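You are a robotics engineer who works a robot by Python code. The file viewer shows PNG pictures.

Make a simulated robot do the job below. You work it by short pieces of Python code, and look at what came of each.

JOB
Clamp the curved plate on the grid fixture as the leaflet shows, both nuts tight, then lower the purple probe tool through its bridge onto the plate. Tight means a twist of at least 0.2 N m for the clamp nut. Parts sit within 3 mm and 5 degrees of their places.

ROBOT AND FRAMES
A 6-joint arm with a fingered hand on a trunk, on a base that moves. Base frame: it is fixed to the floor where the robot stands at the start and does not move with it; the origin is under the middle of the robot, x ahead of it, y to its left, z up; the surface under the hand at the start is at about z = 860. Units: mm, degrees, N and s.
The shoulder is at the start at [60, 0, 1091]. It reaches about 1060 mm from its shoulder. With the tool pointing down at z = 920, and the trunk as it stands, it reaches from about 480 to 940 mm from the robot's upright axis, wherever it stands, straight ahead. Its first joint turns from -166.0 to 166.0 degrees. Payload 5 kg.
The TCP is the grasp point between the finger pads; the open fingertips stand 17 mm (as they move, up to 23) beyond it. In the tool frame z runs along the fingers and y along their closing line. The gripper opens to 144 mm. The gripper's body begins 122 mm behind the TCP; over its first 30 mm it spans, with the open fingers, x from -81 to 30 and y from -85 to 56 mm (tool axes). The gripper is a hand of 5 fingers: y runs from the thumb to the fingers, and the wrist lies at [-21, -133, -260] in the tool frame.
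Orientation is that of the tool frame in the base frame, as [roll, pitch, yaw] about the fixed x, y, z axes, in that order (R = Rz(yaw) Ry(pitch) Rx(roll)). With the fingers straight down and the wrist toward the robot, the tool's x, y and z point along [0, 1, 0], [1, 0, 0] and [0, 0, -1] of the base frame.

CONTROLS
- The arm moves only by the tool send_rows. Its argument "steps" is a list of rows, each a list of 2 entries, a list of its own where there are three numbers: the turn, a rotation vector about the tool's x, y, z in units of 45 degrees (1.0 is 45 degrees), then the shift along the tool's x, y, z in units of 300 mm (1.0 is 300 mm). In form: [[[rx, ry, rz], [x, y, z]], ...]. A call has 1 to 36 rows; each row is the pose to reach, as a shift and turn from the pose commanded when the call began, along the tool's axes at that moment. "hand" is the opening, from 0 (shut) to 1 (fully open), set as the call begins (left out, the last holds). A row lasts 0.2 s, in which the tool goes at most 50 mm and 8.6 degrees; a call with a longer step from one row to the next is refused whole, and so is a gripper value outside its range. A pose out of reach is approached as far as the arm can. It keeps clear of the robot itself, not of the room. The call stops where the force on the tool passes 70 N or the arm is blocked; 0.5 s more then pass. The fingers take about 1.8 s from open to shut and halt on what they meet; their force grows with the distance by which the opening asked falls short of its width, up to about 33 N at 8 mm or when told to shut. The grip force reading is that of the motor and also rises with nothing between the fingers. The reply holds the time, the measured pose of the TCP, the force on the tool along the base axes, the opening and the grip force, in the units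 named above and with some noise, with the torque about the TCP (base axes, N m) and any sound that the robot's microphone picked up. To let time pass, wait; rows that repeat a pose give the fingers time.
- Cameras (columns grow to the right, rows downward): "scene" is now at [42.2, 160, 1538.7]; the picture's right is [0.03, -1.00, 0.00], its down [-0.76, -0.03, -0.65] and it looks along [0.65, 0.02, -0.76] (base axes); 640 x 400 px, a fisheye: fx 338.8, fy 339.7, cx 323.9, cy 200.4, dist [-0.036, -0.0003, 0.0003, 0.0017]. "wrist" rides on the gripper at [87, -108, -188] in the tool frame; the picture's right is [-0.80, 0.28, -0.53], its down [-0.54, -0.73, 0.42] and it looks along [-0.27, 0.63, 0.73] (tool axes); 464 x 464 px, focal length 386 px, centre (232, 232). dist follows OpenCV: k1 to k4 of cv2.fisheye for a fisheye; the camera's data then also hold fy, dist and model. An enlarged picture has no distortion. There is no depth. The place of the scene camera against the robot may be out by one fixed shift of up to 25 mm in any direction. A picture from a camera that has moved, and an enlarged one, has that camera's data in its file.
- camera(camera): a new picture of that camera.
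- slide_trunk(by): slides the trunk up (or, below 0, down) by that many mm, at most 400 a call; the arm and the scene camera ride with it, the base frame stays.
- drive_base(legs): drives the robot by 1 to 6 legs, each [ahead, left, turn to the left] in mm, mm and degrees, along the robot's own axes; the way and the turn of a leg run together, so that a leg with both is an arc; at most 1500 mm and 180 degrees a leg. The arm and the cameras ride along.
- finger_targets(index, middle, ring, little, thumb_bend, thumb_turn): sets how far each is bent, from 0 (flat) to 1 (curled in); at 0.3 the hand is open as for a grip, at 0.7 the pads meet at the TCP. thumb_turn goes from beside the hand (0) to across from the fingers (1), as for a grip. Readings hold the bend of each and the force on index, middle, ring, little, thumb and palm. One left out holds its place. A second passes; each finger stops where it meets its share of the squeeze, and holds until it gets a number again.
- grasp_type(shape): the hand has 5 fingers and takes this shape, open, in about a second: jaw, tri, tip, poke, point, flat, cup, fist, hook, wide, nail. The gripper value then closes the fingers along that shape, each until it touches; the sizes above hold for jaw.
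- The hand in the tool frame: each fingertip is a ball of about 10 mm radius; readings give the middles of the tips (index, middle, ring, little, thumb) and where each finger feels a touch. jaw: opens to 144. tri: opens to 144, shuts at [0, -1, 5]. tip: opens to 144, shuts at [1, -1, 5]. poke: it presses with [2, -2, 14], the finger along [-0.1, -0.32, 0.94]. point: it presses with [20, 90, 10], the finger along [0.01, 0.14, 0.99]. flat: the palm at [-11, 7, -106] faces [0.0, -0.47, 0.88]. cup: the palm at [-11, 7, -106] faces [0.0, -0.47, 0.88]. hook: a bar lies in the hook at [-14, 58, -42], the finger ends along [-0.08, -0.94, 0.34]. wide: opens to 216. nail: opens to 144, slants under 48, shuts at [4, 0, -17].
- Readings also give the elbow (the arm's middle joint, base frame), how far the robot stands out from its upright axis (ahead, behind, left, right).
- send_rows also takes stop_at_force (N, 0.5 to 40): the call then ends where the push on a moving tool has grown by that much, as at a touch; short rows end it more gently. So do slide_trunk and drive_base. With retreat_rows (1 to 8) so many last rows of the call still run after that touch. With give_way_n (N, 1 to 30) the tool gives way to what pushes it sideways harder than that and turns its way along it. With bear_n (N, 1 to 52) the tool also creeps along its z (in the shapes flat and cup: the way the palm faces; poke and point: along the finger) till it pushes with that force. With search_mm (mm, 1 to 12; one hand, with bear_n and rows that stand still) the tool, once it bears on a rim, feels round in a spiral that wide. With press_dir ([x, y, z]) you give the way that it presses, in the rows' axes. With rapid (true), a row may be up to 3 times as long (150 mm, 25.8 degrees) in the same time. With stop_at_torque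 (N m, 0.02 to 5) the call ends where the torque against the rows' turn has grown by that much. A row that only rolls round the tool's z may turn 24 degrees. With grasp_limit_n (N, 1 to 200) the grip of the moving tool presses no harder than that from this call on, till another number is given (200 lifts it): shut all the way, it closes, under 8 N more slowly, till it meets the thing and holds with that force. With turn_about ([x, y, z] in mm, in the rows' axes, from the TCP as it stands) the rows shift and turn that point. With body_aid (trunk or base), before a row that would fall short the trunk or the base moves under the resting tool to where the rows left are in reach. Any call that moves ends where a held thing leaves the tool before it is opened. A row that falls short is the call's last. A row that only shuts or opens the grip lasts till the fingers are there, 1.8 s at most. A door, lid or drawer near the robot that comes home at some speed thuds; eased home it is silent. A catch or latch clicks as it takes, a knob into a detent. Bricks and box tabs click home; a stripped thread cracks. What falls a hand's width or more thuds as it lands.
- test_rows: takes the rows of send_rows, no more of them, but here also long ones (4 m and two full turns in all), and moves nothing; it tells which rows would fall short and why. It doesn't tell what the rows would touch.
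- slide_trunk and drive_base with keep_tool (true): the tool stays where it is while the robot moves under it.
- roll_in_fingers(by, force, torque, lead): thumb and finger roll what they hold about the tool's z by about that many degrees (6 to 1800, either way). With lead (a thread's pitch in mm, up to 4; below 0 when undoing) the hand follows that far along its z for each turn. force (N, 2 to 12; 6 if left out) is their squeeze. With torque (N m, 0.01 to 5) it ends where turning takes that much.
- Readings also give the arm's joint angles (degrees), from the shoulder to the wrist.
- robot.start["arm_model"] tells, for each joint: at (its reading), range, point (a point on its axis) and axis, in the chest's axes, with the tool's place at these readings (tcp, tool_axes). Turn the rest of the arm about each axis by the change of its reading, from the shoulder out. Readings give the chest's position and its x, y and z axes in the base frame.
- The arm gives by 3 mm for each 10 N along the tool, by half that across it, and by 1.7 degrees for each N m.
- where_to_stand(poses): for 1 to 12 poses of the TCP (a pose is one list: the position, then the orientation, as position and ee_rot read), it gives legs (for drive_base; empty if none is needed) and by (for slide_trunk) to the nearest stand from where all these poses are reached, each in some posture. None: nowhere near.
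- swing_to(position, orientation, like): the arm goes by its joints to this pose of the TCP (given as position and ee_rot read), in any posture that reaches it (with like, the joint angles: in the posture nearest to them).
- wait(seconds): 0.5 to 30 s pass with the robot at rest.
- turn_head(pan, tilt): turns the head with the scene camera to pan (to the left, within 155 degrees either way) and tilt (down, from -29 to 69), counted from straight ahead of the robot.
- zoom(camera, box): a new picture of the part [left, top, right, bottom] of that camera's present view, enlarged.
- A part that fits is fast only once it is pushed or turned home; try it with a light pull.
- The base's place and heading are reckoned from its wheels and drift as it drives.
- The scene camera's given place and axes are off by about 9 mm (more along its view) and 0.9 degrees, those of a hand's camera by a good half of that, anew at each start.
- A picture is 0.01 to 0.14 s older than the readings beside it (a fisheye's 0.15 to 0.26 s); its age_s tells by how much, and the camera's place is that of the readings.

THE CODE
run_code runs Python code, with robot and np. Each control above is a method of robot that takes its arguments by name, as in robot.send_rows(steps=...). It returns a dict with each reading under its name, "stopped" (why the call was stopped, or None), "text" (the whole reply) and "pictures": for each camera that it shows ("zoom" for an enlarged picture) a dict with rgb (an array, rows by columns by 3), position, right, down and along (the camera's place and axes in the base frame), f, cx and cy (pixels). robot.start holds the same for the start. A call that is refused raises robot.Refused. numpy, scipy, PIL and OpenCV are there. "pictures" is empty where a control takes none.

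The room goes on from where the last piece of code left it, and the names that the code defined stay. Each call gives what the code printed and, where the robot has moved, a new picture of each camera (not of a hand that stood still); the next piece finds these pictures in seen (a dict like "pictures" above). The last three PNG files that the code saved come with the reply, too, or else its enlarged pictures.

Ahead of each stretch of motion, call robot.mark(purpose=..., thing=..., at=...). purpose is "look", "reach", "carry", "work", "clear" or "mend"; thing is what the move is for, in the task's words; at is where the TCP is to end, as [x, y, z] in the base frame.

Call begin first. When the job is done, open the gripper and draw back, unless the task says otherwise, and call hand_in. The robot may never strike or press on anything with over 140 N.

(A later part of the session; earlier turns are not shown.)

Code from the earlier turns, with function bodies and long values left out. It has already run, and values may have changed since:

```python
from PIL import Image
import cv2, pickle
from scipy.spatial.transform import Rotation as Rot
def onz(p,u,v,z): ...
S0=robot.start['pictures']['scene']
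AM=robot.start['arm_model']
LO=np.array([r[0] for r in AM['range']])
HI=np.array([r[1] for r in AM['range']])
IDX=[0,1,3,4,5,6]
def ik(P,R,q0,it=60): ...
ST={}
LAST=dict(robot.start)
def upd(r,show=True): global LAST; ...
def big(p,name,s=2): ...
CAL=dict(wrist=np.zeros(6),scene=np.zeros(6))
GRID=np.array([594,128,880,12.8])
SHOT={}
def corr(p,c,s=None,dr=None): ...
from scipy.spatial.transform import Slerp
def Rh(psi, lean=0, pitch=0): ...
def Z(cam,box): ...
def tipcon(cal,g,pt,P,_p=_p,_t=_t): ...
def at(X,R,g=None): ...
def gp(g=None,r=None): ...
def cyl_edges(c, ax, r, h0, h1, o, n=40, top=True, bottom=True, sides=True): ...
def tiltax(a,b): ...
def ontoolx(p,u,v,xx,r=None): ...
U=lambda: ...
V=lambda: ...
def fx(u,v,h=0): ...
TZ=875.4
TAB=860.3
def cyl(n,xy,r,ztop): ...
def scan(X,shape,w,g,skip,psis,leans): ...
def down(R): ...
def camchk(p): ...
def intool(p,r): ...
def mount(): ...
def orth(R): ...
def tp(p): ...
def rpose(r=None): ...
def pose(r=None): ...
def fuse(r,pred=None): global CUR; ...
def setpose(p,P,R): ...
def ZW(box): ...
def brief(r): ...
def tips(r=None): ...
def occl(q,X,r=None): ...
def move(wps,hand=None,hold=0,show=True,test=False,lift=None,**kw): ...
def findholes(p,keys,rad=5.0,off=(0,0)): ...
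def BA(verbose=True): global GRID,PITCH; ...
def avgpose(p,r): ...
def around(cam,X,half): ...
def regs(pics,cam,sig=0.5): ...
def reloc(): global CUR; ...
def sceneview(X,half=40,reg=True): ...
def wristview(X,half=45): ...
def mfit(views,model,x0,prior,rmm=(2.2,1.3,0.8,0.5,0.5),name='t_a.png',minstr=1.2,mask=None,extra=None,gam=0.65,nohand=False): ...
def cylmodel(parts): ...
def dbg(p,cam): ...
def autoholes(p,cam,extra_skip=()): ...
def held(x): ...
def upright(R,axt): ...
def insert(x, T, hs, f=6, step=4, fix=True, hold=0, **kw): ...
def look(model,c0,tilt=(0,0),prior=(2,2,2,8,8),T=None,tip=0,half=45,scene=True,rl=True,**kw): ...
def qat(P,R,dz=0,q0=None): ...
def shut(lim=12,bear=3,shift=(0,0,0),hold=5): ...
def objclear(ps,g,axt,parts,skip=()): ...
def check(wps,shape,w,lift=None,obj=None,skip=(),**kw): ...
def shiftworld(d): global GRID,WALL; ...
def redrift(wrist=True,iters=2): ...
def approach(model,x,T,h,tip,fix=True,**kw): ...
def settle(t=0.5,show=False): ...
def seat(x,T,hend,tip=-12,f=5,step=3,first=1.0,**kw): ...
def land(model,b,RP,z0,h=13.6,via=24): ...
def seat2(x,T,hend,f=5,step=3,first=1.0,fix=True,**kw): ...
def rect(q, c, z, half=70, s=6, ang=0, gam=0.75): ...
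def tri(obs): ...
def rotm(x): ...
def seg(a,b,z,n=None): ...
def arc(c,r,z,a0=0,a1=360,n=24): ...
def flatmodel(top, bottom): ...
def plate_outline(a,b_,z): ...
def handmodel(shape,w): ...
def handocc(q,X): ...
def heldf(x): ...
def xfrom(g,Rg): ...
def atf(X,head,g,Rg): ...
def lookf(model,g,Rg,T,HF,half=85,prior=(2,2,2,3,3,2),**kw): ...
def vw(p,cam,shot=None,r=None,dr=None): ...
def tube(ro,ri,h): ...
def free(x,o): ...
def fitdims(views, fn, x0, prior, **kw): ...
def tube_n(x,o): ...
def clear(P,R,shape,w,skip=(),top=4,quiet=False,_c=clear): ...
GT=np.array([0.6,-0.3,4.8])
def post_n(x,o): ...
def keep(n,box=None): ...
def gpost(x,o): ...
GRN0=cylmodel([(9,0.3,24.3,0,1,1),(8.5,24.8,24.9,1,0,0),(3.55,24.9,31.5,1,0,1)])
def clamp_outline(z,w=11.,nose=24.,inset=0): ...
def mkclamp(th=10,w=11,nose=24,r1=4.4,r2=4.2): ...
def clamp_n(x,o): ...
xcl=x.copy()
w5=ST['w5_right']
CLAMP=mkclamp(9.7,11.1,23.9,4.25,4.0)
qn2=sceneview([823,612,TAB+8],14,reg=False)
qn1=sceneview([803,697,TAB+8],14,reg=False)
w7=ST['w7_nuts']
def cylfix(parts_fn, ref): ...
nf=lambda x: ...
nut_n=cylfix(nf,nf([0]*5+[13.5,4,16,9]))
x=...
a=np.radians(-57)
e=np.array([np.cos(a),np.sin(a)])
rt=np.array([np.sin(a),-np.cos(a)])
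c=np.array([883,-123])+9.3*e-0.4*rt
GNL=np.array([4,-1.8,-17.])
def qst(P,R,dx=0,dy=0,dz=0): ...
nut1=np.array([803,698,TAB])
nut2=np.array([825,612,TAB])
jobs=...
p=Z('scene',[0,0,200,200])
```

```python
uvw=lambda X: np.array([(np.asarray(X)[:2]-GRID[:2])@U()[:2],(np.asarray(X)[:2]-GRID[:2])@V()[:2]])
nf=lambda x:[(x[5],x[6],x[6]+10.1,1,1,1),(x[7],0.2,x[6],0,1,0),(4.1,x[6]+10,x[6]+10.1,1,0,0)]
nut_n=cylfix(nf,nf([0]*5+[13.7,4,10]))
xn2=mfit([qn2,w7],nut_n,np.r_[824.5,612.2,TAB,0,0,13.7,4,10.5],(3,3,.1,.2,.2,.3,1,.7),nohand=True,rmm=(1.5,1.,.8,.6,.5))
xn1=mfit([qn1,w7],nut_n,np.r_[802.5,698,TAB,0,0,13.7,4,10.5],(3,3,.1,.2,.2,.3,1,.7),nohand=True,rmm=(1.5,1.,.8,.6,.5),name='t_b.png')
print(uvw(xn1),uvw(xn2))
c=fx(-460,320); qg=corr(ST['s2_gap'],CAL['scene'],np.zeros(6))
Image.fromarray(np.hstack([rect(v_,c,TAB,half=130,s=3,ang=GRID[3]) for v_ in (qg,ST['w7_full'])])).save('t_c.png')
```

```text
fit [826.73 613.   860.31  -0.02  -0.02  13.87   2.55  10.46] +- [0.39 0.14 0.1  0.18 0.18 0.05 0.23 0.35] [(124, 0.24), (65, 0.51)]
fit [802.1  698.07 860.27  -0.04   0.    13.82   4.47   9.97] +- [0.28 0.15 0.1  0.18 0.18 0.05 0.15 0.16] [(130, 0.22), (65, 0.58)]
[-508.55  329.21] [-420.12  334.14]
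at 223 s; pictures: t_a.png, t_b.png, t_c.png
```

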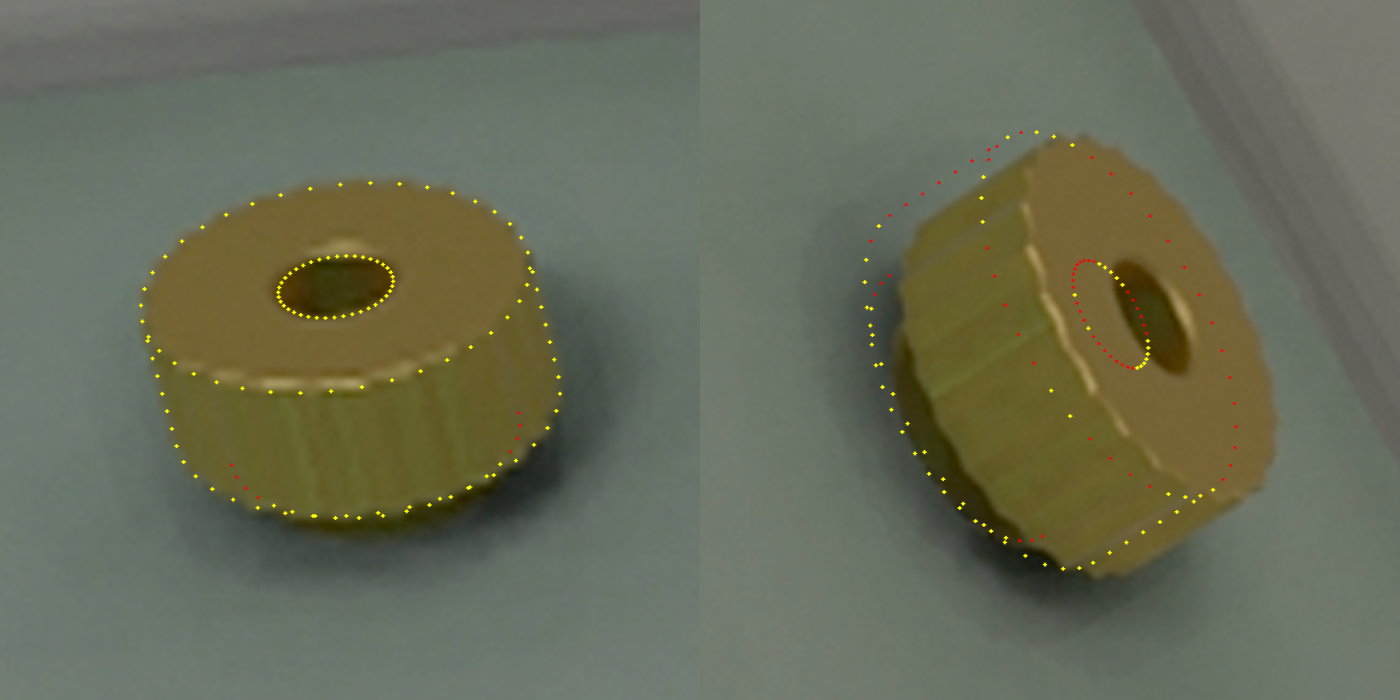

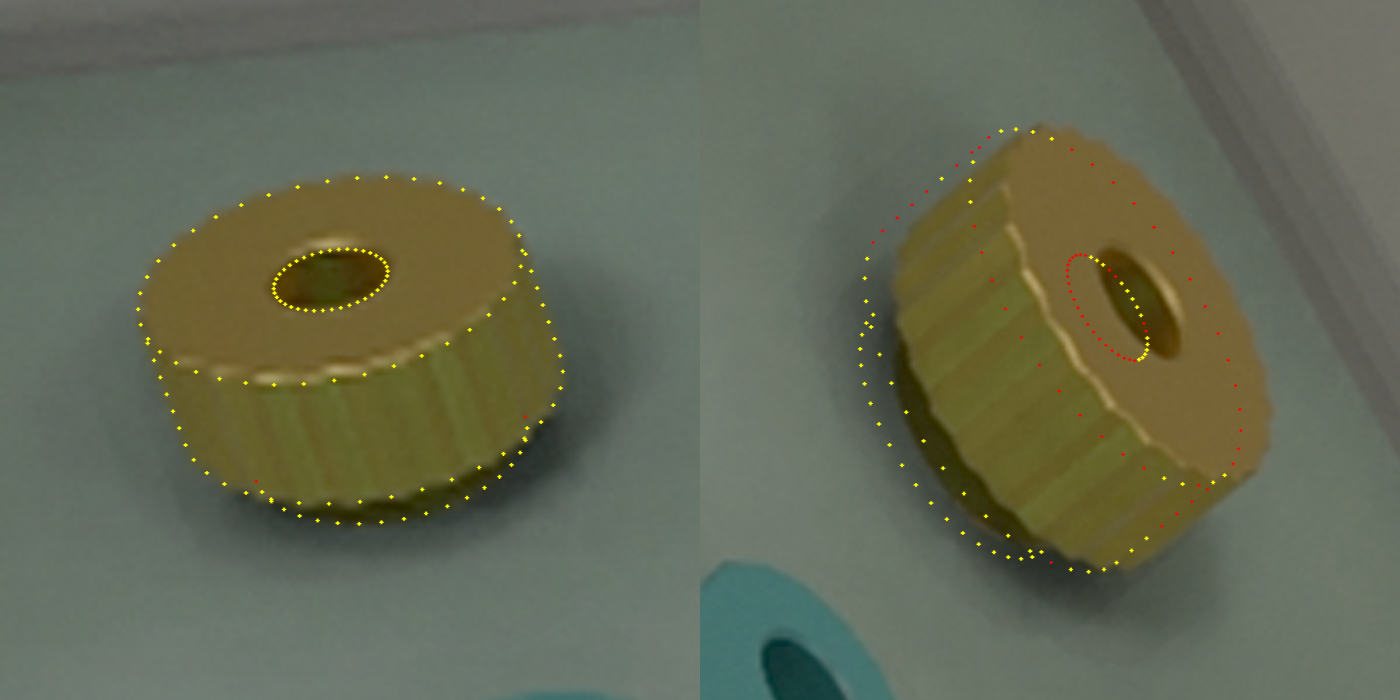

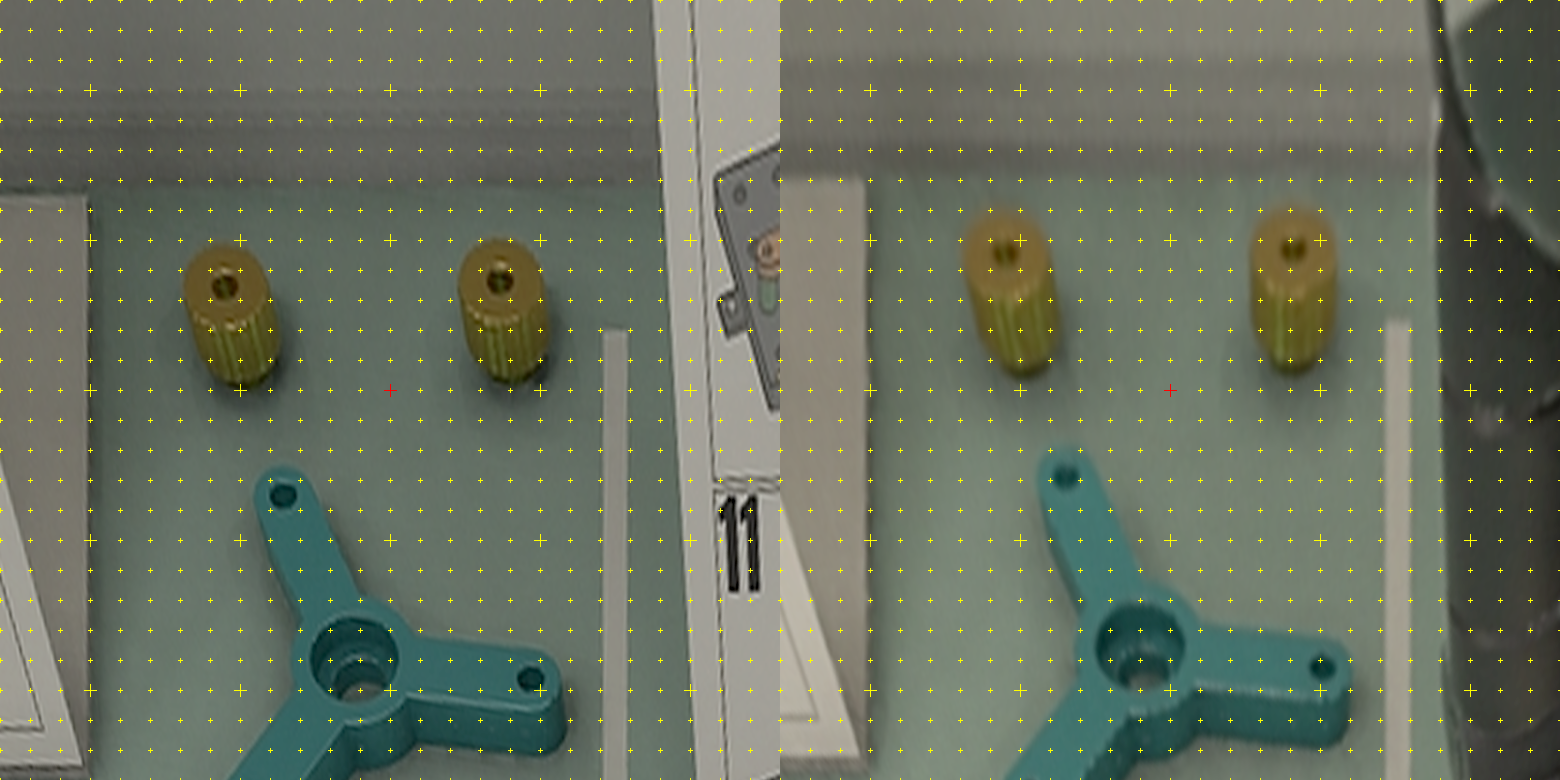

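```python
print(list(SHOT.keys()))
q0=vw(S0,'scene','s0')
for u_,v_ in ((495,215.5),(520,211.5),(555,204)): X=onz(q0,u_,v_,0); print(X,uvw(X))
im=Image.fromarray(S0['rgb']).crop((440,120,640,260)).resize((1200,840),Image.LANCZOS); im.save('t_a.png')
# leaflet corners in the present gap picture
for nm,(u_,v_) in dict(servo_top=(195,160),servo_bot=(302,562),grid_top=(476,177),grid_bot=(549,591)).items():
    for z_ in ((1122,) if 'top' in nm else (TAB+3,)): print(nm,uvw(onz(qg,u_,v_,z_)))
print(AM)
```

```text
['s0', 's1', 'w0', 'w1', 'w2', 'w3', 'w4']
[1267.69 -872.35   -0.  ] [1126.27  431.02]
[ 1303.6  -1084.66     0.  ] [1341.22  418.44]
[ 1377.63 -1441.72     0.  ] [1705.79  410.56]
servo_top [-562.11  345.26]
servo_bot [-558.75  188.17]
grid_top [-354.65  265.28]
grid_bot [-352.04  108.88]
{'at': [-7.24, -16.6, 0.0, 121.22, -18.66, 45.12, -0.53], 'range': [[-164.0, 164.0], [-84.0, 118.0], [0.0, 0.0], [2.0, 147.0], [-164.0, 164.0], [-164.0, 164.0], [-172.0, 172.0]], 'point': [[59.6, -0.5, -171.4], [59.6, -0.6, 0.3], [29.5, -4.4, 101.9], [-3.6, -8.8, 350.4], [132.2, 8.5, 355.2], [400.0, 42.6, 285.0], [442.2, 42.7, 229.1]], 'axis': [[0.0004, 0.0005, -1.0], [-0.1261, 0.992, 0.0005], [0.0, 0.0, 0.0], [-0.1261, 0.992, 0.0005], [0.96, 0.1222, -0.2518], [0.3075, 0.8663, -0.3936], [0.6022, 0.0008, -0.7983]], 'slides': [False, False, False, False, False, False, False], 'tcp': [533.5, 64.2, 24.8], 'tool_axes': [[-0.0002, 1.0, 0.0009], [1.0, 0.0002, 0.0005], [0.0005, 0.0009, -1.0]]}
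at 223 s; pictures: t_a.png
```

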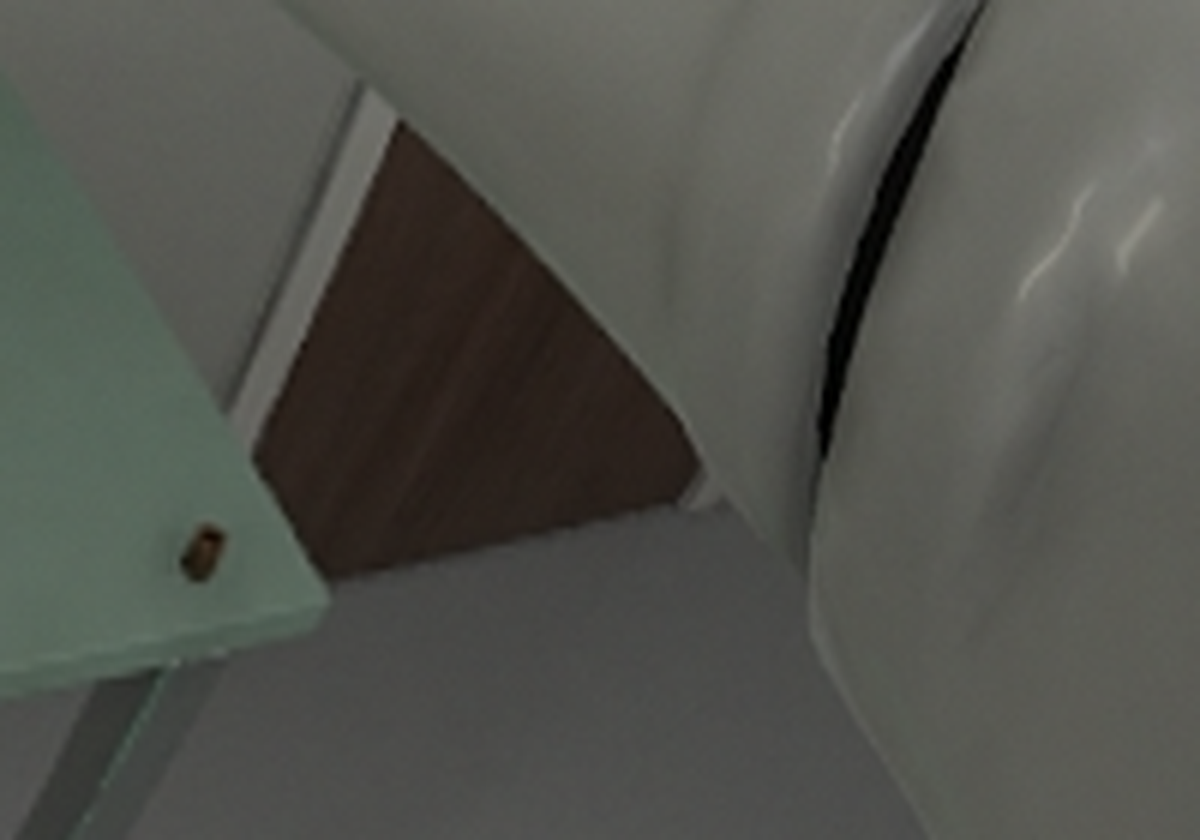

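```python
NUT=cylmodel([(13.85,4,14.1,1,1,1),(10.2,0.2,4,0,1,0),(4.1,14,14.1,1,0,0)])
# obstacles in fixture coordinates
SHEETS={'grid':(-354,68,109),'servo':(-990,-559,188)}
def uvz(X): X=np.atleast_2d(X); return np.c_[(X[:,:2]-GRID[:2])@U()[:2],(X[:,:2]-GRID[:2])@V()[:2],X[:,2]-TAB]
def segd(Y,s0,s1):
    s0=np.array(s0,float); s1=np.array(s1,float); t=np.clip((Y-s0)@(s1-s0)/np.sum((s1-s0)**2),0,1); return np.linalg.norm(Y-s0-t[:,None]*(s1-s0),axis=1)
SPID=[((-471,222),(-494,276)),((-471,222),(-412,217)),((-471,222),(-505,176))]
def room(X,Rr,N,vwall=388):
    W=uvz(X); out=[]
    for n,(u0,u1,v0) in SHEETS.items():
        da=np.maximum(np.maximum(u0-W[:,0],W[:,0]-u1),0); dd=np.minimum(segd(W[:,1:],(v0+2,0),(v0+158,262))-2,segd(W[:,1:],(v0,1),(v0+197,1))-2)
        d=np.hypot(np.maximum(dd,0),da)-Rr; k=d.argmin(); out.append((round(float(d[k]),1),n,N[k]))
    d=vwall-W[:,1]-Rr; k=d.argmin(); out.append((round(float(d[k]),1),'wall',N[k]))
    dd=np.min([segd(W[:,:2],a,b_) for a,b_ in SPID],0); d=np.hypot(np.maximum(dd-10,0),np.maximum(W[:,2]-11,0))-Rr; k=d.argmin(); out.append((round(float(d[k]),1),'spider',N[k]))
    m=np.array([not(n_.startswith('idx0') or n_.startswith('th0')) for n_ in N]); d=np.where(m,W[:,2]-Rr+5,99); k=d.argmin(); out.append((round(float(d[k]),1),'table',N[k]))
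    return sorted(out)
def clear2(P,R,shape,w,**kw):
    N,C,Rr=handmodel(shape,w); return room(P+C@R.T,Rr,N,**kw)
nut1=np.array([802.5,698,TAB]); nut2=np.array([825,612.3,TAB])
for shape,g_,h_ in (('nail',GNL,14),('tip',np.array(GT),13)):
  for X in (nut1,nut2):
    res=[]
    for ps in range(-80,121,5):
        for ln in range(-20,51,5):
            for pt in (0,4,8):
                c=clear2(*at(X+[0,0,h_],Rh(ps,ln,pt),g_),shape,35); res.append((c[0][0],ps,ln,pt,c[0][1:],c[1]))
    res.sort(reverse=True); print(shape,X)
    for lm in (0,10,20,30,40,50): print('   lean<=',lm,[r_ for r_ in res if abs(r_[2])<=lm][0])
```

```text
nail [802.5 698.  860.3]
   lean<= 0 (-2.6, -10, 0, 8, ('wall', 'idx1'), (0.6, 'servo', 'th2'))
   lean<= 10 (6.1, -20, -10, 8, ('wall', 'idx1'), (7.2, 'servo', 'th2'))
   lean<= 20 (13.3, -30, -20, 4, ('servo', 'cam0'), (15.0, 'wall', 'idx1'))
   lean<= 30 (13.3, -30, -20, 4, ('servo', 'cam0'), (15.0, 'wall', 'idx1'))
   lean<= 40 (13.9, 75, 40, 8, ('table', 'th1'), (14.1, 'servo', 'palm0'))
   lean<= 50 (13.9, 75, 40, 8, ('table', 'th1'), (14.1, 'servo', 'palm0'))
nail [825.  612.3 860.3]
   lean<= 0 (8.8, -45, 0, 0, ('servo', 'cam0'), (11.1, 'wall', 'idx1'))
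   lean<= 10 (11.1, -60, -10, 0, ('wall', 'cam0'), (15.3, 'servo', 'cam0'))
   lean<= 20 (15.2, -45, -20, 0, ('servo', 'cam0'), (16.1, 'grid', 'lit1'))
   lean<= 30 (15.2, -45, -20, 0, ('servo', 'cam0'), (16.1, 'grid', 'lit1'))
   lean<= 40 (15.2, -45, -20, 0, ('servo', 'cam0'), (16.1, 'grid', 'lit1'))
   lean<= 50 (15.7, 70, 50, 0, ('table', 'idx1'), (17.2, 'wall', 'lit1'))
tip [802.5 698.  860.3]
   lean<= 0 (7.3, 5, 0, 8, ('wall', 'idx1'), (8.2, 'servo', 'th2'))
   lean<= 10 (12.7, -10, -10, 8, ('wall', 'idx1'), (14.0, 'spider', 'th0'))
   lean<= 20 (21.3, -30, -20, 0, ('wall', 'idx1'), (22.4, 'servo', 'th0'))
   lean<= 30 (21.3, -30, -20, 0, ('wall', 'idx1'), (22.4, 'servo', 'th0'))
   lean<= 40 (21.3, -30, -20, 0, ('wall', 'idx1'), (22.4, 'servo', 'th0'))
   lean<= 50 (21.3, -30, -20, 0, ('wall', 'idx1'), (22.4, 'servo', 'th0'))
tip [825.  612.3 860.3]
   lean<= 0 (7.0, -15, 0, 8, ('wall', 'idx1'), (12.9, 'servo', 'cam0'))
   lean<= 10 (15.3, -25, -10, 8, ('grid', 'palm1'), (16.3, 'wall', 'idx1'))
   lean<= 20 (15.8, -40, -20, 8, ('servo', 'cam0'), (16.9, 'grid', 'palm1'))
   lean<= 30 (15.8, -40, -20, 8, ('servo', 'cam0'), (16.9, 'grid', 'palm1'))
   lean<= 40 (24.2, 55, 40, 8, ('wall', 'lit1'), (24.6, 'table', 'th1'))
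   lean<= 50 (24.2, 55, 40, 8, ('wall', 'lit1'), (24.6, 'table', 'th1'))
at 223 s; pictures: none, as the robot has not moved
```

```python
P,R=pose()
print(clear(P+[0,0,75],R,'tip',144))
robot.mark(purpose='clear',thing='second green post',at=[float(v) for v in P+[0,0,75]])
move([],lift=[0,1,6,18,40,62,75],hand=0.2)
xc=xcl[:6].copy(); xc[2]=TAB; xc[3:5]=0
cpin=lambda x,s=-12: x[:3]+rotm(x)@[s,0,0]
b=cpin(xc); RP=Rh(xc[5]-90,0,3); G=GNL.copy()
robot.mark(purpose='reach',thing='orange clamp',at=[float(v) for v in at(b+[0,0,13.5],RP)[0]])
r=upd(robot.grasp_type(shape='nail')); fuse(r,pose())
P,R=pose()
wps=[at([b[0]+5,b[1]-150,990],RP),at([b[0],b[1],TAB+75],RP),at([b[0],b[1],TAB+33],RP)]
print(clear(*at(b+[0,0,13.5],RP),'nail',33))
ok=check(wps,'nail',33)
if ok:
    move(wps,hand=0.235); settle()
    x=mfit([wristview(xc[:3]+rotm(xc)@[-13,0,5],70)],CLAMP,xc,(3,3,.25,.3,.3,2)); print(cpin(x)-gp(),tips()[[0,4]]-gp())
```

```text
(46.3, 'probe', 'idx0')
(46.3, 'probe', 'idx0')
t 226.7 pos [555.9, 222.3, 974.3] F [0.1, 0.2, 0.8] T [-0.04, 0.01, -0.01] w 28.6 gf 0.0 ff [0.0, 0.1, 0.1, 0.1, 0.1, 0.1]
   rows 7 miss [0.74 0.36 0.06] [0.   0.02 0.02] q [1.1, -19.0, 0.0, 117.5, 4.7, 55.2, -63.0]
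t 227.6 pos [555.9, 222.4, 974.0] F [0.2, -0.2, 0.3] T [-0.02, 0.02, 0.0] w 137.0 gf 0.0 ff [0.0, 0.0, 0.0, 0.0, 0.1, 0.0]
(80.5, 'leaf_servo', 'lit1')
(80.5, 'leaf_servo', 'lit1')
hand (38.0, 'probe', 'idx0') at 8 / 73 end (85.1, 'svh', 'idx1') obj None
q min [-53. -19.  88. -18.  36. -61.   0.] max [ -1.  19. 117.   4.  55.   3.   0.] end [-53.  19.  90. -18.  36.   3.   0.]
18 every row is in reach
t 232.4 pos [518.1, 734.4, 875.4] F [0.3, -0.5, -0.2] T [0.0, 0.0, -0.02] w 33.0 gf 0.1 ff [0.0, 0.1, 0.0, 0.0, 0.0, 0.1]
   rows 18 miss [-0.37  0.76 -0.51] [-0.07 -0.   -0.1 ] q [-53.1, 19.0, 0.0, 90.5, -18.3, 35.8, 4.0]
fit [505.83 742.51 860.19  -0.25   0.02 135.39] +- [0.17 0.08 0.23 0.25 0.26 0.24] [(73, 0.26)]
[  0.83  -0.82 -32.16] [[ 20.75  19.87   0.47]
 [-16.74 -20.47   0.36]]
at 233 s; pictures: scene, wrist, t_a.png
```

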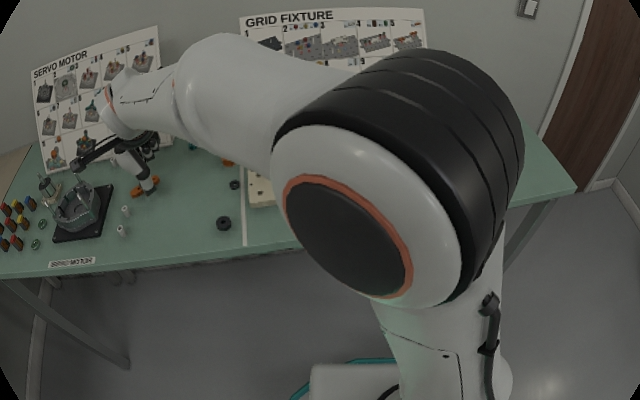

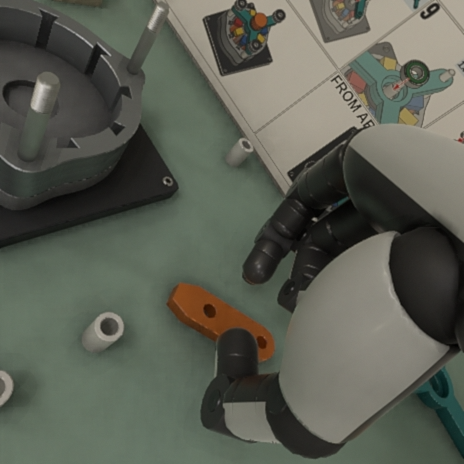

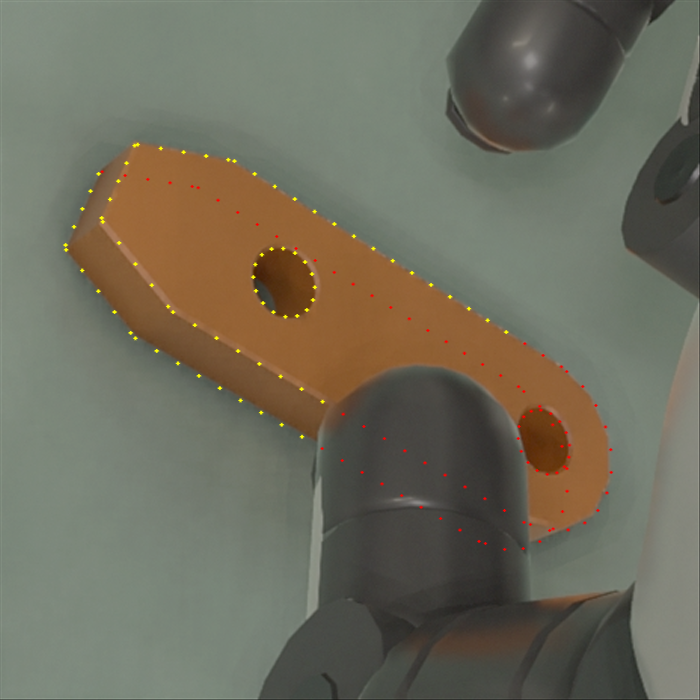

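```python
ST['s2_door']=Z('scene',[545,130,640,225]); big(ST['s2_door'],'t_b.png',1)
b=cpin(x); b[2]=TAB; RP=Rh(135.8-90,0,3)
r=move([at(b+[0,0,23],RP),at(b+[0,0,13.4],RP)],step=5,round_mm=3,stop_at_force=3)
print(tips()[[0,4]]-b)
r=shut(lim=13,bear=3); print(tips()[[0,4]]-b)
robot.mark(purpose='carry',thing='orange clamp',at=[float(v) for v in at(fx(72,20,39),Rh(13,0,3))[0]])
r=move([],lift=[1.5,4,8])
xh=mfit([wristview(x[:3]+rotm(x)@[-13,0,12],70)],CLAMP,x+[0,0,7,0,0,0],(2,2,1.5,4,4,3)); print(heldf(xh))
```

```text
t 234.6 pos [517.3, 732.7, 854.5] F [0.3, 0.7, 0.2] T [0.0, -0.01, 0.01] w 33.0 gf 0.1 ff [0.1, 0.0, 0.0, 0.1, 0.1, 0.0]
   rows 7 miss [-0.91 -0.26 -1.16] [-0.07 -0.    0.05] q [-53.0, 19.7, 0.0, 92.6, -18.1, 32.7, 5.6]
[[ 19.88  19.59  12.72]
 [-17.69 -20.68  12.59]]
t 237.2 pos [517.4, 733.1, 854.0] F [0.4, -0.1, 2.9] T [0.0, 0.07, -0.03] w 15.5 gf 13.1 ff [12.0, 0.1, 0.1, 0.1, 11.7, 0.0]
   | mean force: [0.41, 0.08, 3.85]
   | touch: [[3.3, 8.8, -13.4], -, -, -, [2.5, -13.0, -13.8]]
   rows 6 miss [-0.81  0.14 -1.66] [-0.07 -0.    0.05] q [-53.0, 19.8, 0.0, 92.6, -18.1, 32.6, 5.7]
[[ 10.12  13.28  10.28]
 [-14.52 -14.3   10.41]]
t 238.2 pos [518.6, 731.5, 862.1] F [-0.4, 0.0, -1.4] T [-0.02, 0.0, 0.01] w 14.9 gf 13.0 ff [10.0, 0.0, 0.0, 0.0, 10.1, 0.1]
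   | touch: [[2.5, 9.1, -14.1], -, -, -, [1.7, -13.3, -13.9]]
   rows 3 miss [ 0.6  -0.8   0.05] [ 0.  0. -0.] q [-53.0, 19.4, 0.0, 92.1, -18.1, 33.6, 5.0]
fit [505.66 741.54 866.22  -2.49  -0.03 136.34] +- [0.35 0.16 0.46 0.45 0.52 0.42] [(62, 0.28)]
(array([15.28, -1.74, -4.29]), array([[ 1.  , -0.01,  0.03],
       [-0.01, -1.  ,  0.02],
       [ 0.03, -0.02, -1.  ]]))
at 238 s; pictures: scene, wrist, t_b.png, t_a.png
```

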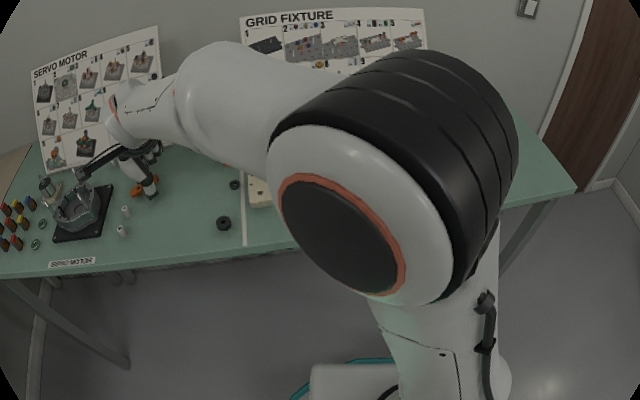

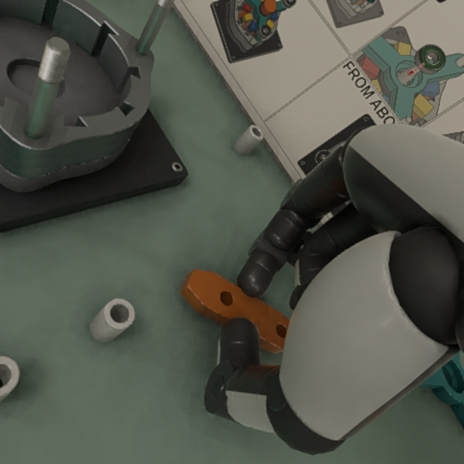

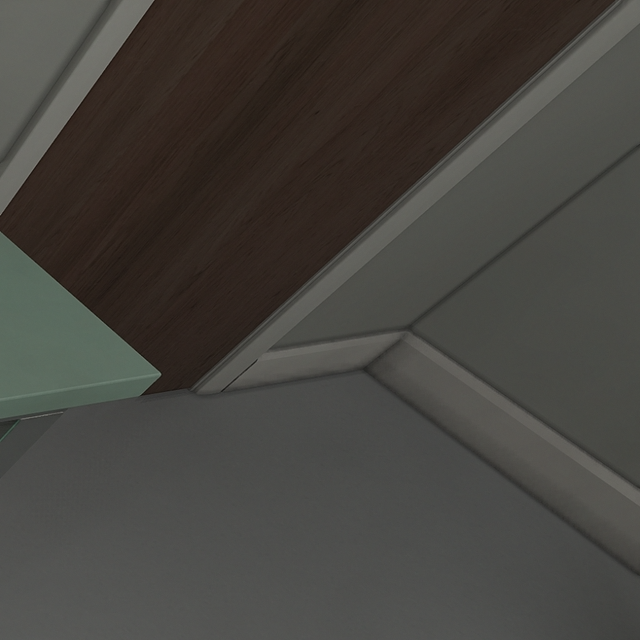

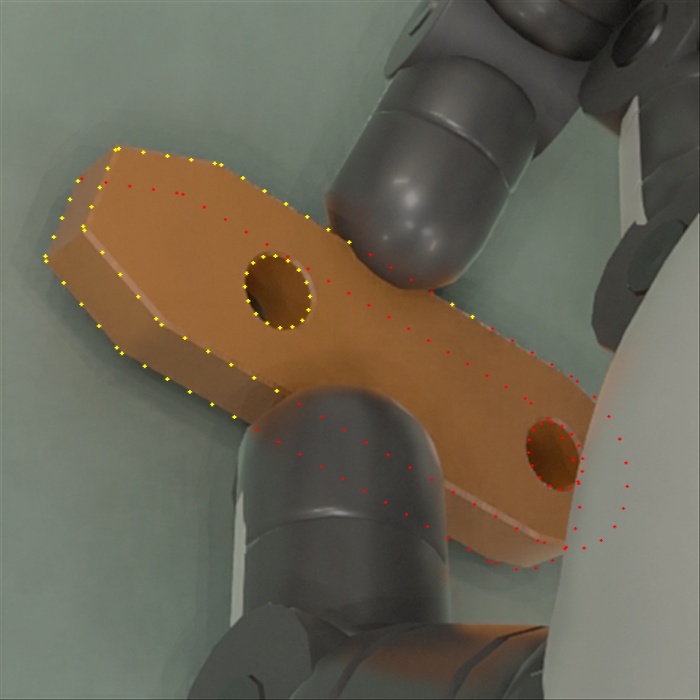

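```python
qd=corr(ST['s2_door'],CAL['scene'],np.zeros(6))
for u_,v_ in ((140,396),(190,390),(200,394),(225,391),(365,370)): print('floor',uvw(onz(qd,u_,v_,0)))
def orange(q,X,uv):
    im=q['rgb'].astype(float); m=((im[...,0]>1.35*im[...,1])&(im[...,0]>1.8*im[...,2])).astype(np.uint8); m=cv2.dilate(m,np.ones((7,7),np.uint8))
    u=np.clip(uv.round().astype(int),0,m.shape[0]-1); return m[u[:,1],u[:,0]]>0
xh=mfit([wristview(xh[:3]+rotm(xh)@[-13,0,5],70)],CLAMP,xh,(2,2,1.,4,4,3),nohand=True,mask=orange,rmm=(1.5,1,.7,.5,.5))
g,Rg=heldf(xh); print(g,Rg)
T=fx(60,20); HD=GRID[3]+90; P,R=pose()
E=atf(T+[0,0,58],HD,g,Rg)
wps=[(P+[0,0,75],R),(P+[12,-110,112],R),(E[0]+[-10,130,35],E[1]),(E[0]+[0,0,26],E[1]),E]
ok=check(wps,'nail',22,obj=(g,np.array([0,0,-1.]),[(50,-4)]),round_mm=22)
if ok:
    r=move(wps,round_mm=22); settle()
    xh=lookf(CLAMP,g,Rg,T,HD,half=70,nohand=True,mask=orange,name='t_b.png')
```

```text
floor [1578.24  416.82]
floor [1688.47  411.78]
floor [1698.97  398.72]
floor [1754.37  396.15]
floor [2081.67  391.3 ]
fit [505.96 741.71 865.67  -2.    -0.3  136.63] +- [0.31 0.09 0.37 0.33 0.28 0.2 ] [(102, 0.47)]
[15.19 -1.44 -3.72] [[ 1.   -0.01  0.02]
 [-0.01 -1.    0.02]
 [ 0.02 -0.02 -1.  ]]
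hand (15.3, 'studR', 'th0') at 101 / 102 end (15.3, 'studR', 'th0') obj (0.0, 'studR')
q min [-53. -11.  86. -18.  36. -64.   0.] max [ 22.  19. 112.  16.  56.   4.   0.] end [ 22.  -1. 107.  16.  54. -64.   0.]
24 every row is in reach
t 243.9 pos [634.7, 60.8, 930.2] F [0.9, -0.5, -0.3] T [-0.01, 0.02, 0.03] w 14.8 gf 12.8 ff [10.0, 0.0, 0.0, 0.0, 9.8, 0.1]
   | touch: [[2.7, 8.8, -13.1], -, -, -, [1.9, -13.0, -13.3]]
   rows 24 miss [ 0.92  0.28 -1.67] [ 0.1  -0.03 -0.  ] q [22.4, -1.2, 0.0, 107.2, 16.9, 53.4, -64.7]
wrist holes 5 shot [-0.31  0.11 -0.04 -0.01  0.03  0.04] rms 0.055
  tool moved by [-0.37  0.18 -0.11]
scene holes 1 shot [ 0.01 -0.09  0.07 -0.03 -0.02 -0.02] rms 0.01
fit [629.24  75.76 935.05  -0.37  -0.07 101.95] +- [0.1  0.05 0.1  0.24 0.15 0.12] [(99, 0.45), (92, 0.27)]
  off [ 1.07  1.08 55.52] tilt [-0.37 -0.07] head -1.0 in tool [15.66 -1.3  -3.76]
at 244 s; pictures: scene, wrist, t_a.png, t_b.png
```

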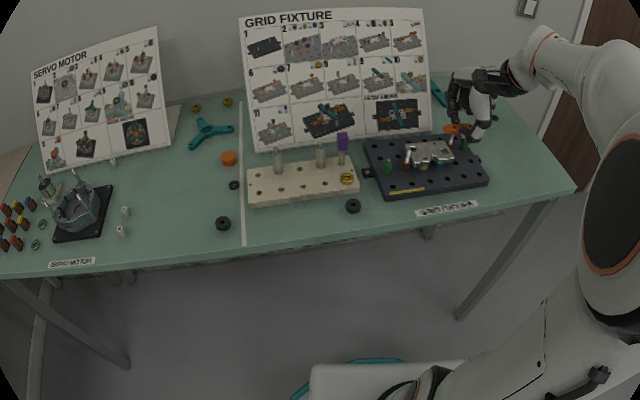

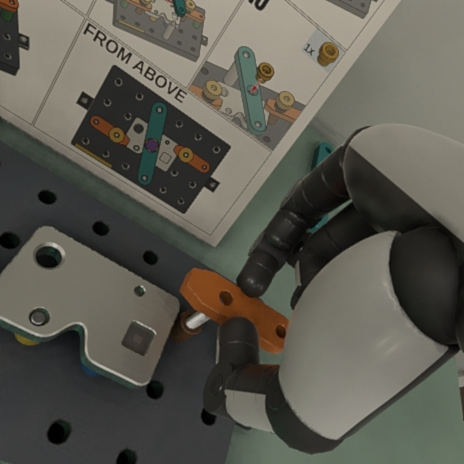

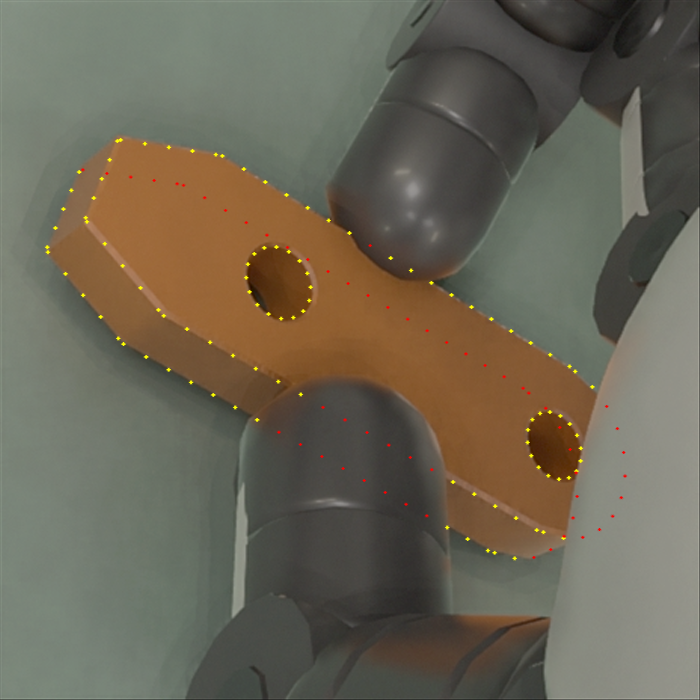

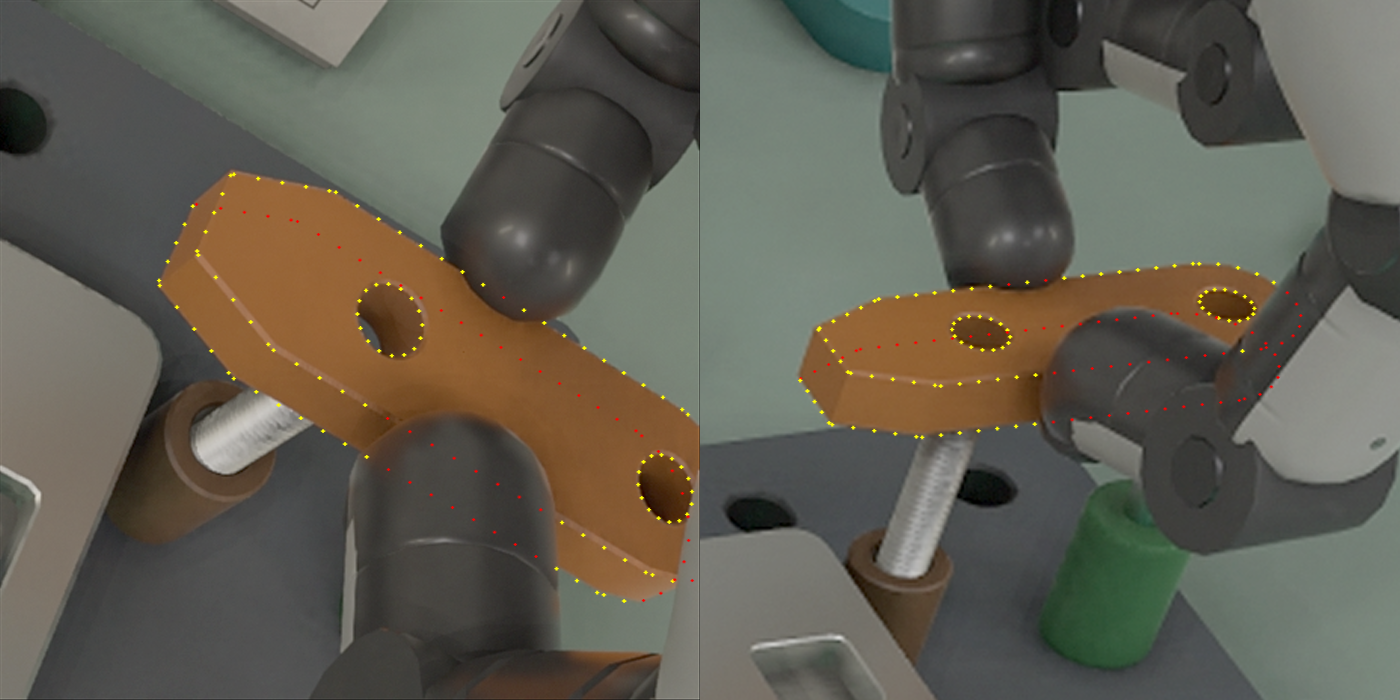

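```python
g,Rg=heldf(xh); z0=xh[2]-T[2]
r=move([atf(T+[0,0,z0+0.3],HD,g,Rg),atf(T+[0,0,24.6],HD,g,Rg)],step=3.5,astep=1.5,round_mm=0.4,stop_at_force=5)
settle(); xh=lookf(CLAMP,g,Rg,T,HD,half=75,nohand=True,mask=orange,name='t_b.png')
```

```text
t 247.1 pos [634.4, 60.4, 907.2] F [-1.1, 0.5, 0.2] T [-0.01, -0.01, 0.0] w 14.1 gf 13.2 ff [9.5, 0.0, 0.0, 0.0, 10.9, 0.0]
   | touch: [[-0.2, 9.1, -9.6], -, -, -, [-1.2, -12.9, -9.5]]
   | stopped in row 11: the force on the tool changed by as much as was asked; the commanded pose now lies on the row's line, as far along as the tool got
   rows 12 miss [1.32 0.56 7.15] [ 0.19  0.21 -0.18] q [22.4, 0.1, 0.0, 108.8, 18.9, 51.3, -66.9]
wrist holes 5 shot [-0.36  0.08  0.33 -0.02  0.01  0.08] rms 0.14
  tool moved by [-0.3   0.19  0.34]
scene holes 4 shot [-0.09 -0.15  0.02 -0.05  0.01 -0.02] rms 0.045
fit [628.52  75.13 913.74   0.89  -1.35 106.4 ] +- [0.17 0.09 0.18 0.48 0.26 0.18] [(52, 0.69), (58, 0.54)]
  off [ 0.35  0.44 34.2 ] tilt [ 0.89 -1.35] head 3.45 in tool [15.79 -2.03 -5.72]
at 248 s; pictures: scene, wrist, t_b.png
```

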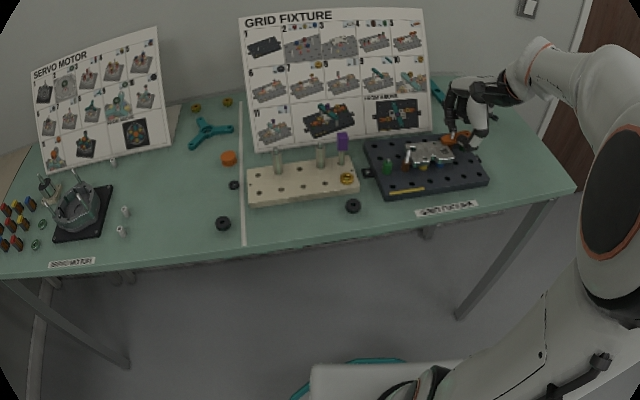

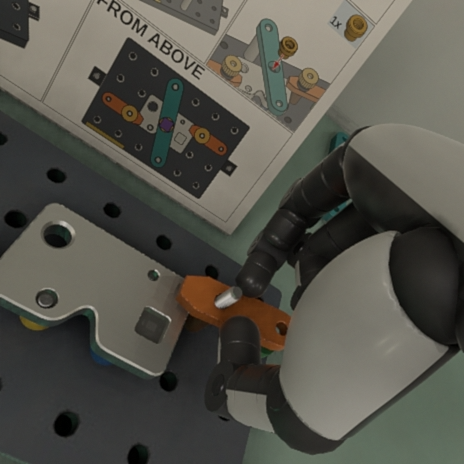

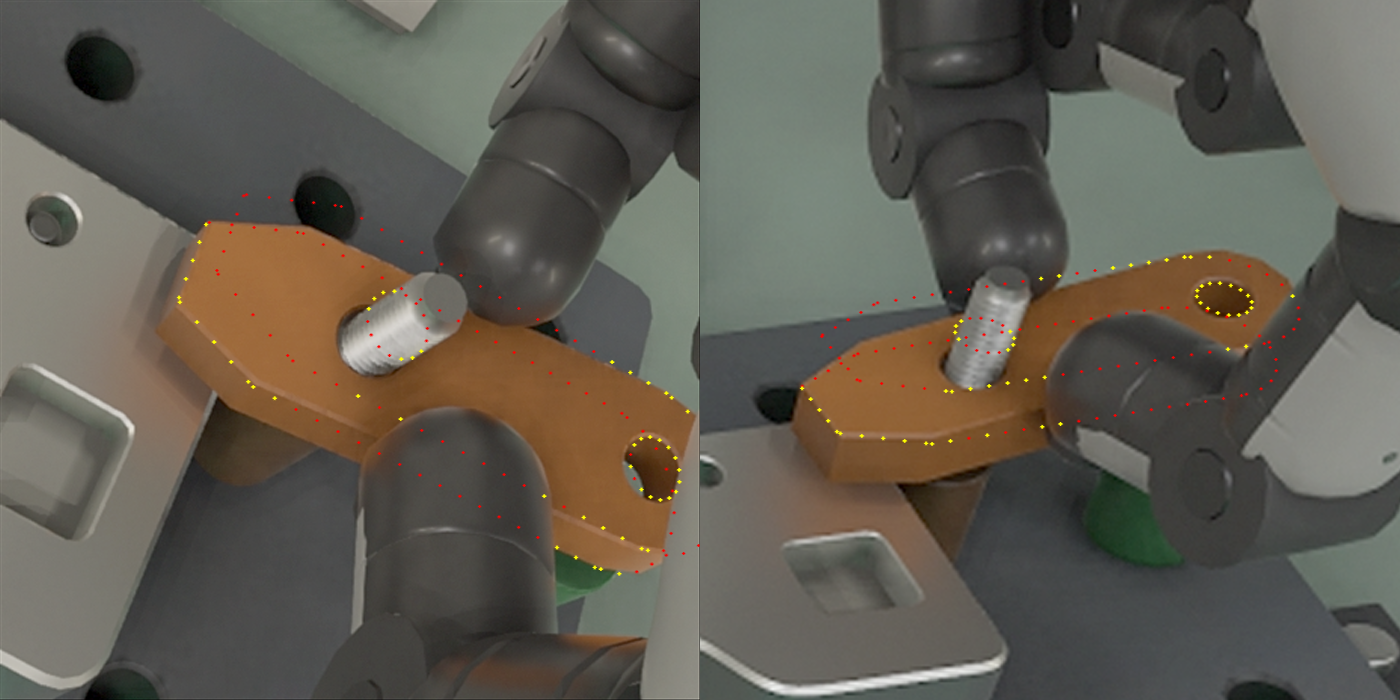

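```python
x0=np.r_[T+[0,0,29.5],0,7,HD+3]
vs=[wristview(T+[2,-12,34],75),sceneview(T+[2,-12,34],40)]
xh=mfit(vs,CLAMP,x0,(1.5,1.5,3,6,6,4),nohand=True,mask=orange,rmm=(3,2.2,1.5,1,.7,.5,.5),name='t_a.png')
print(xh[:3]-T,xh[5]-HD,'heel',xh[:3]+rotm(xh)@[-40,0,0]-fx(100,20),'nose',xh[:3]+rotm(xh)@[24,0,0]-fx(36,20)); print(heldf(xh))
xg=mfit([vs[1]],GRN0,np.r_[fx(100,20,0.7),0,0],(1,1,.3,2,2),nohand=True,name='t_b.png',mask=lambda q,X,uv:X[:,2]<GRID[2]+10); print(xg[:3]-fx(100,20))
```

```text
scene holes 3 shot [-0.07 -0.14  0.03 -0.04  0.01 -0.03] rms 0.06
fit [629.    74.35 908.26  -5.73   5.89 106.4 ] +- [0.11 0.06 0.12 0.29 0.2  0.12] [(93, 0.29), (93, 0.25)]
[ 0.83 -0.33 28.72] 3.4495610250795465 heel [ 2.9   0.54 33.78] nose [-0.42 -0.86 25.69]
(array([14.78, -1.81, -0.26]), array([[ 0.99, -0.06,  0.15],
       [-0.05, -1.  , -0.06],
       [ 0.15,  0.05, -0.99]]))
fit [636.68  35.55 880.19  -0.21  -0.55] +- [0.44 0.26 0.28 1.7  1.48] [(27, 0.03)]
[-0.45 -0.16  0.66]
at 248 s; pictures: t_a.png, t_b.png
```

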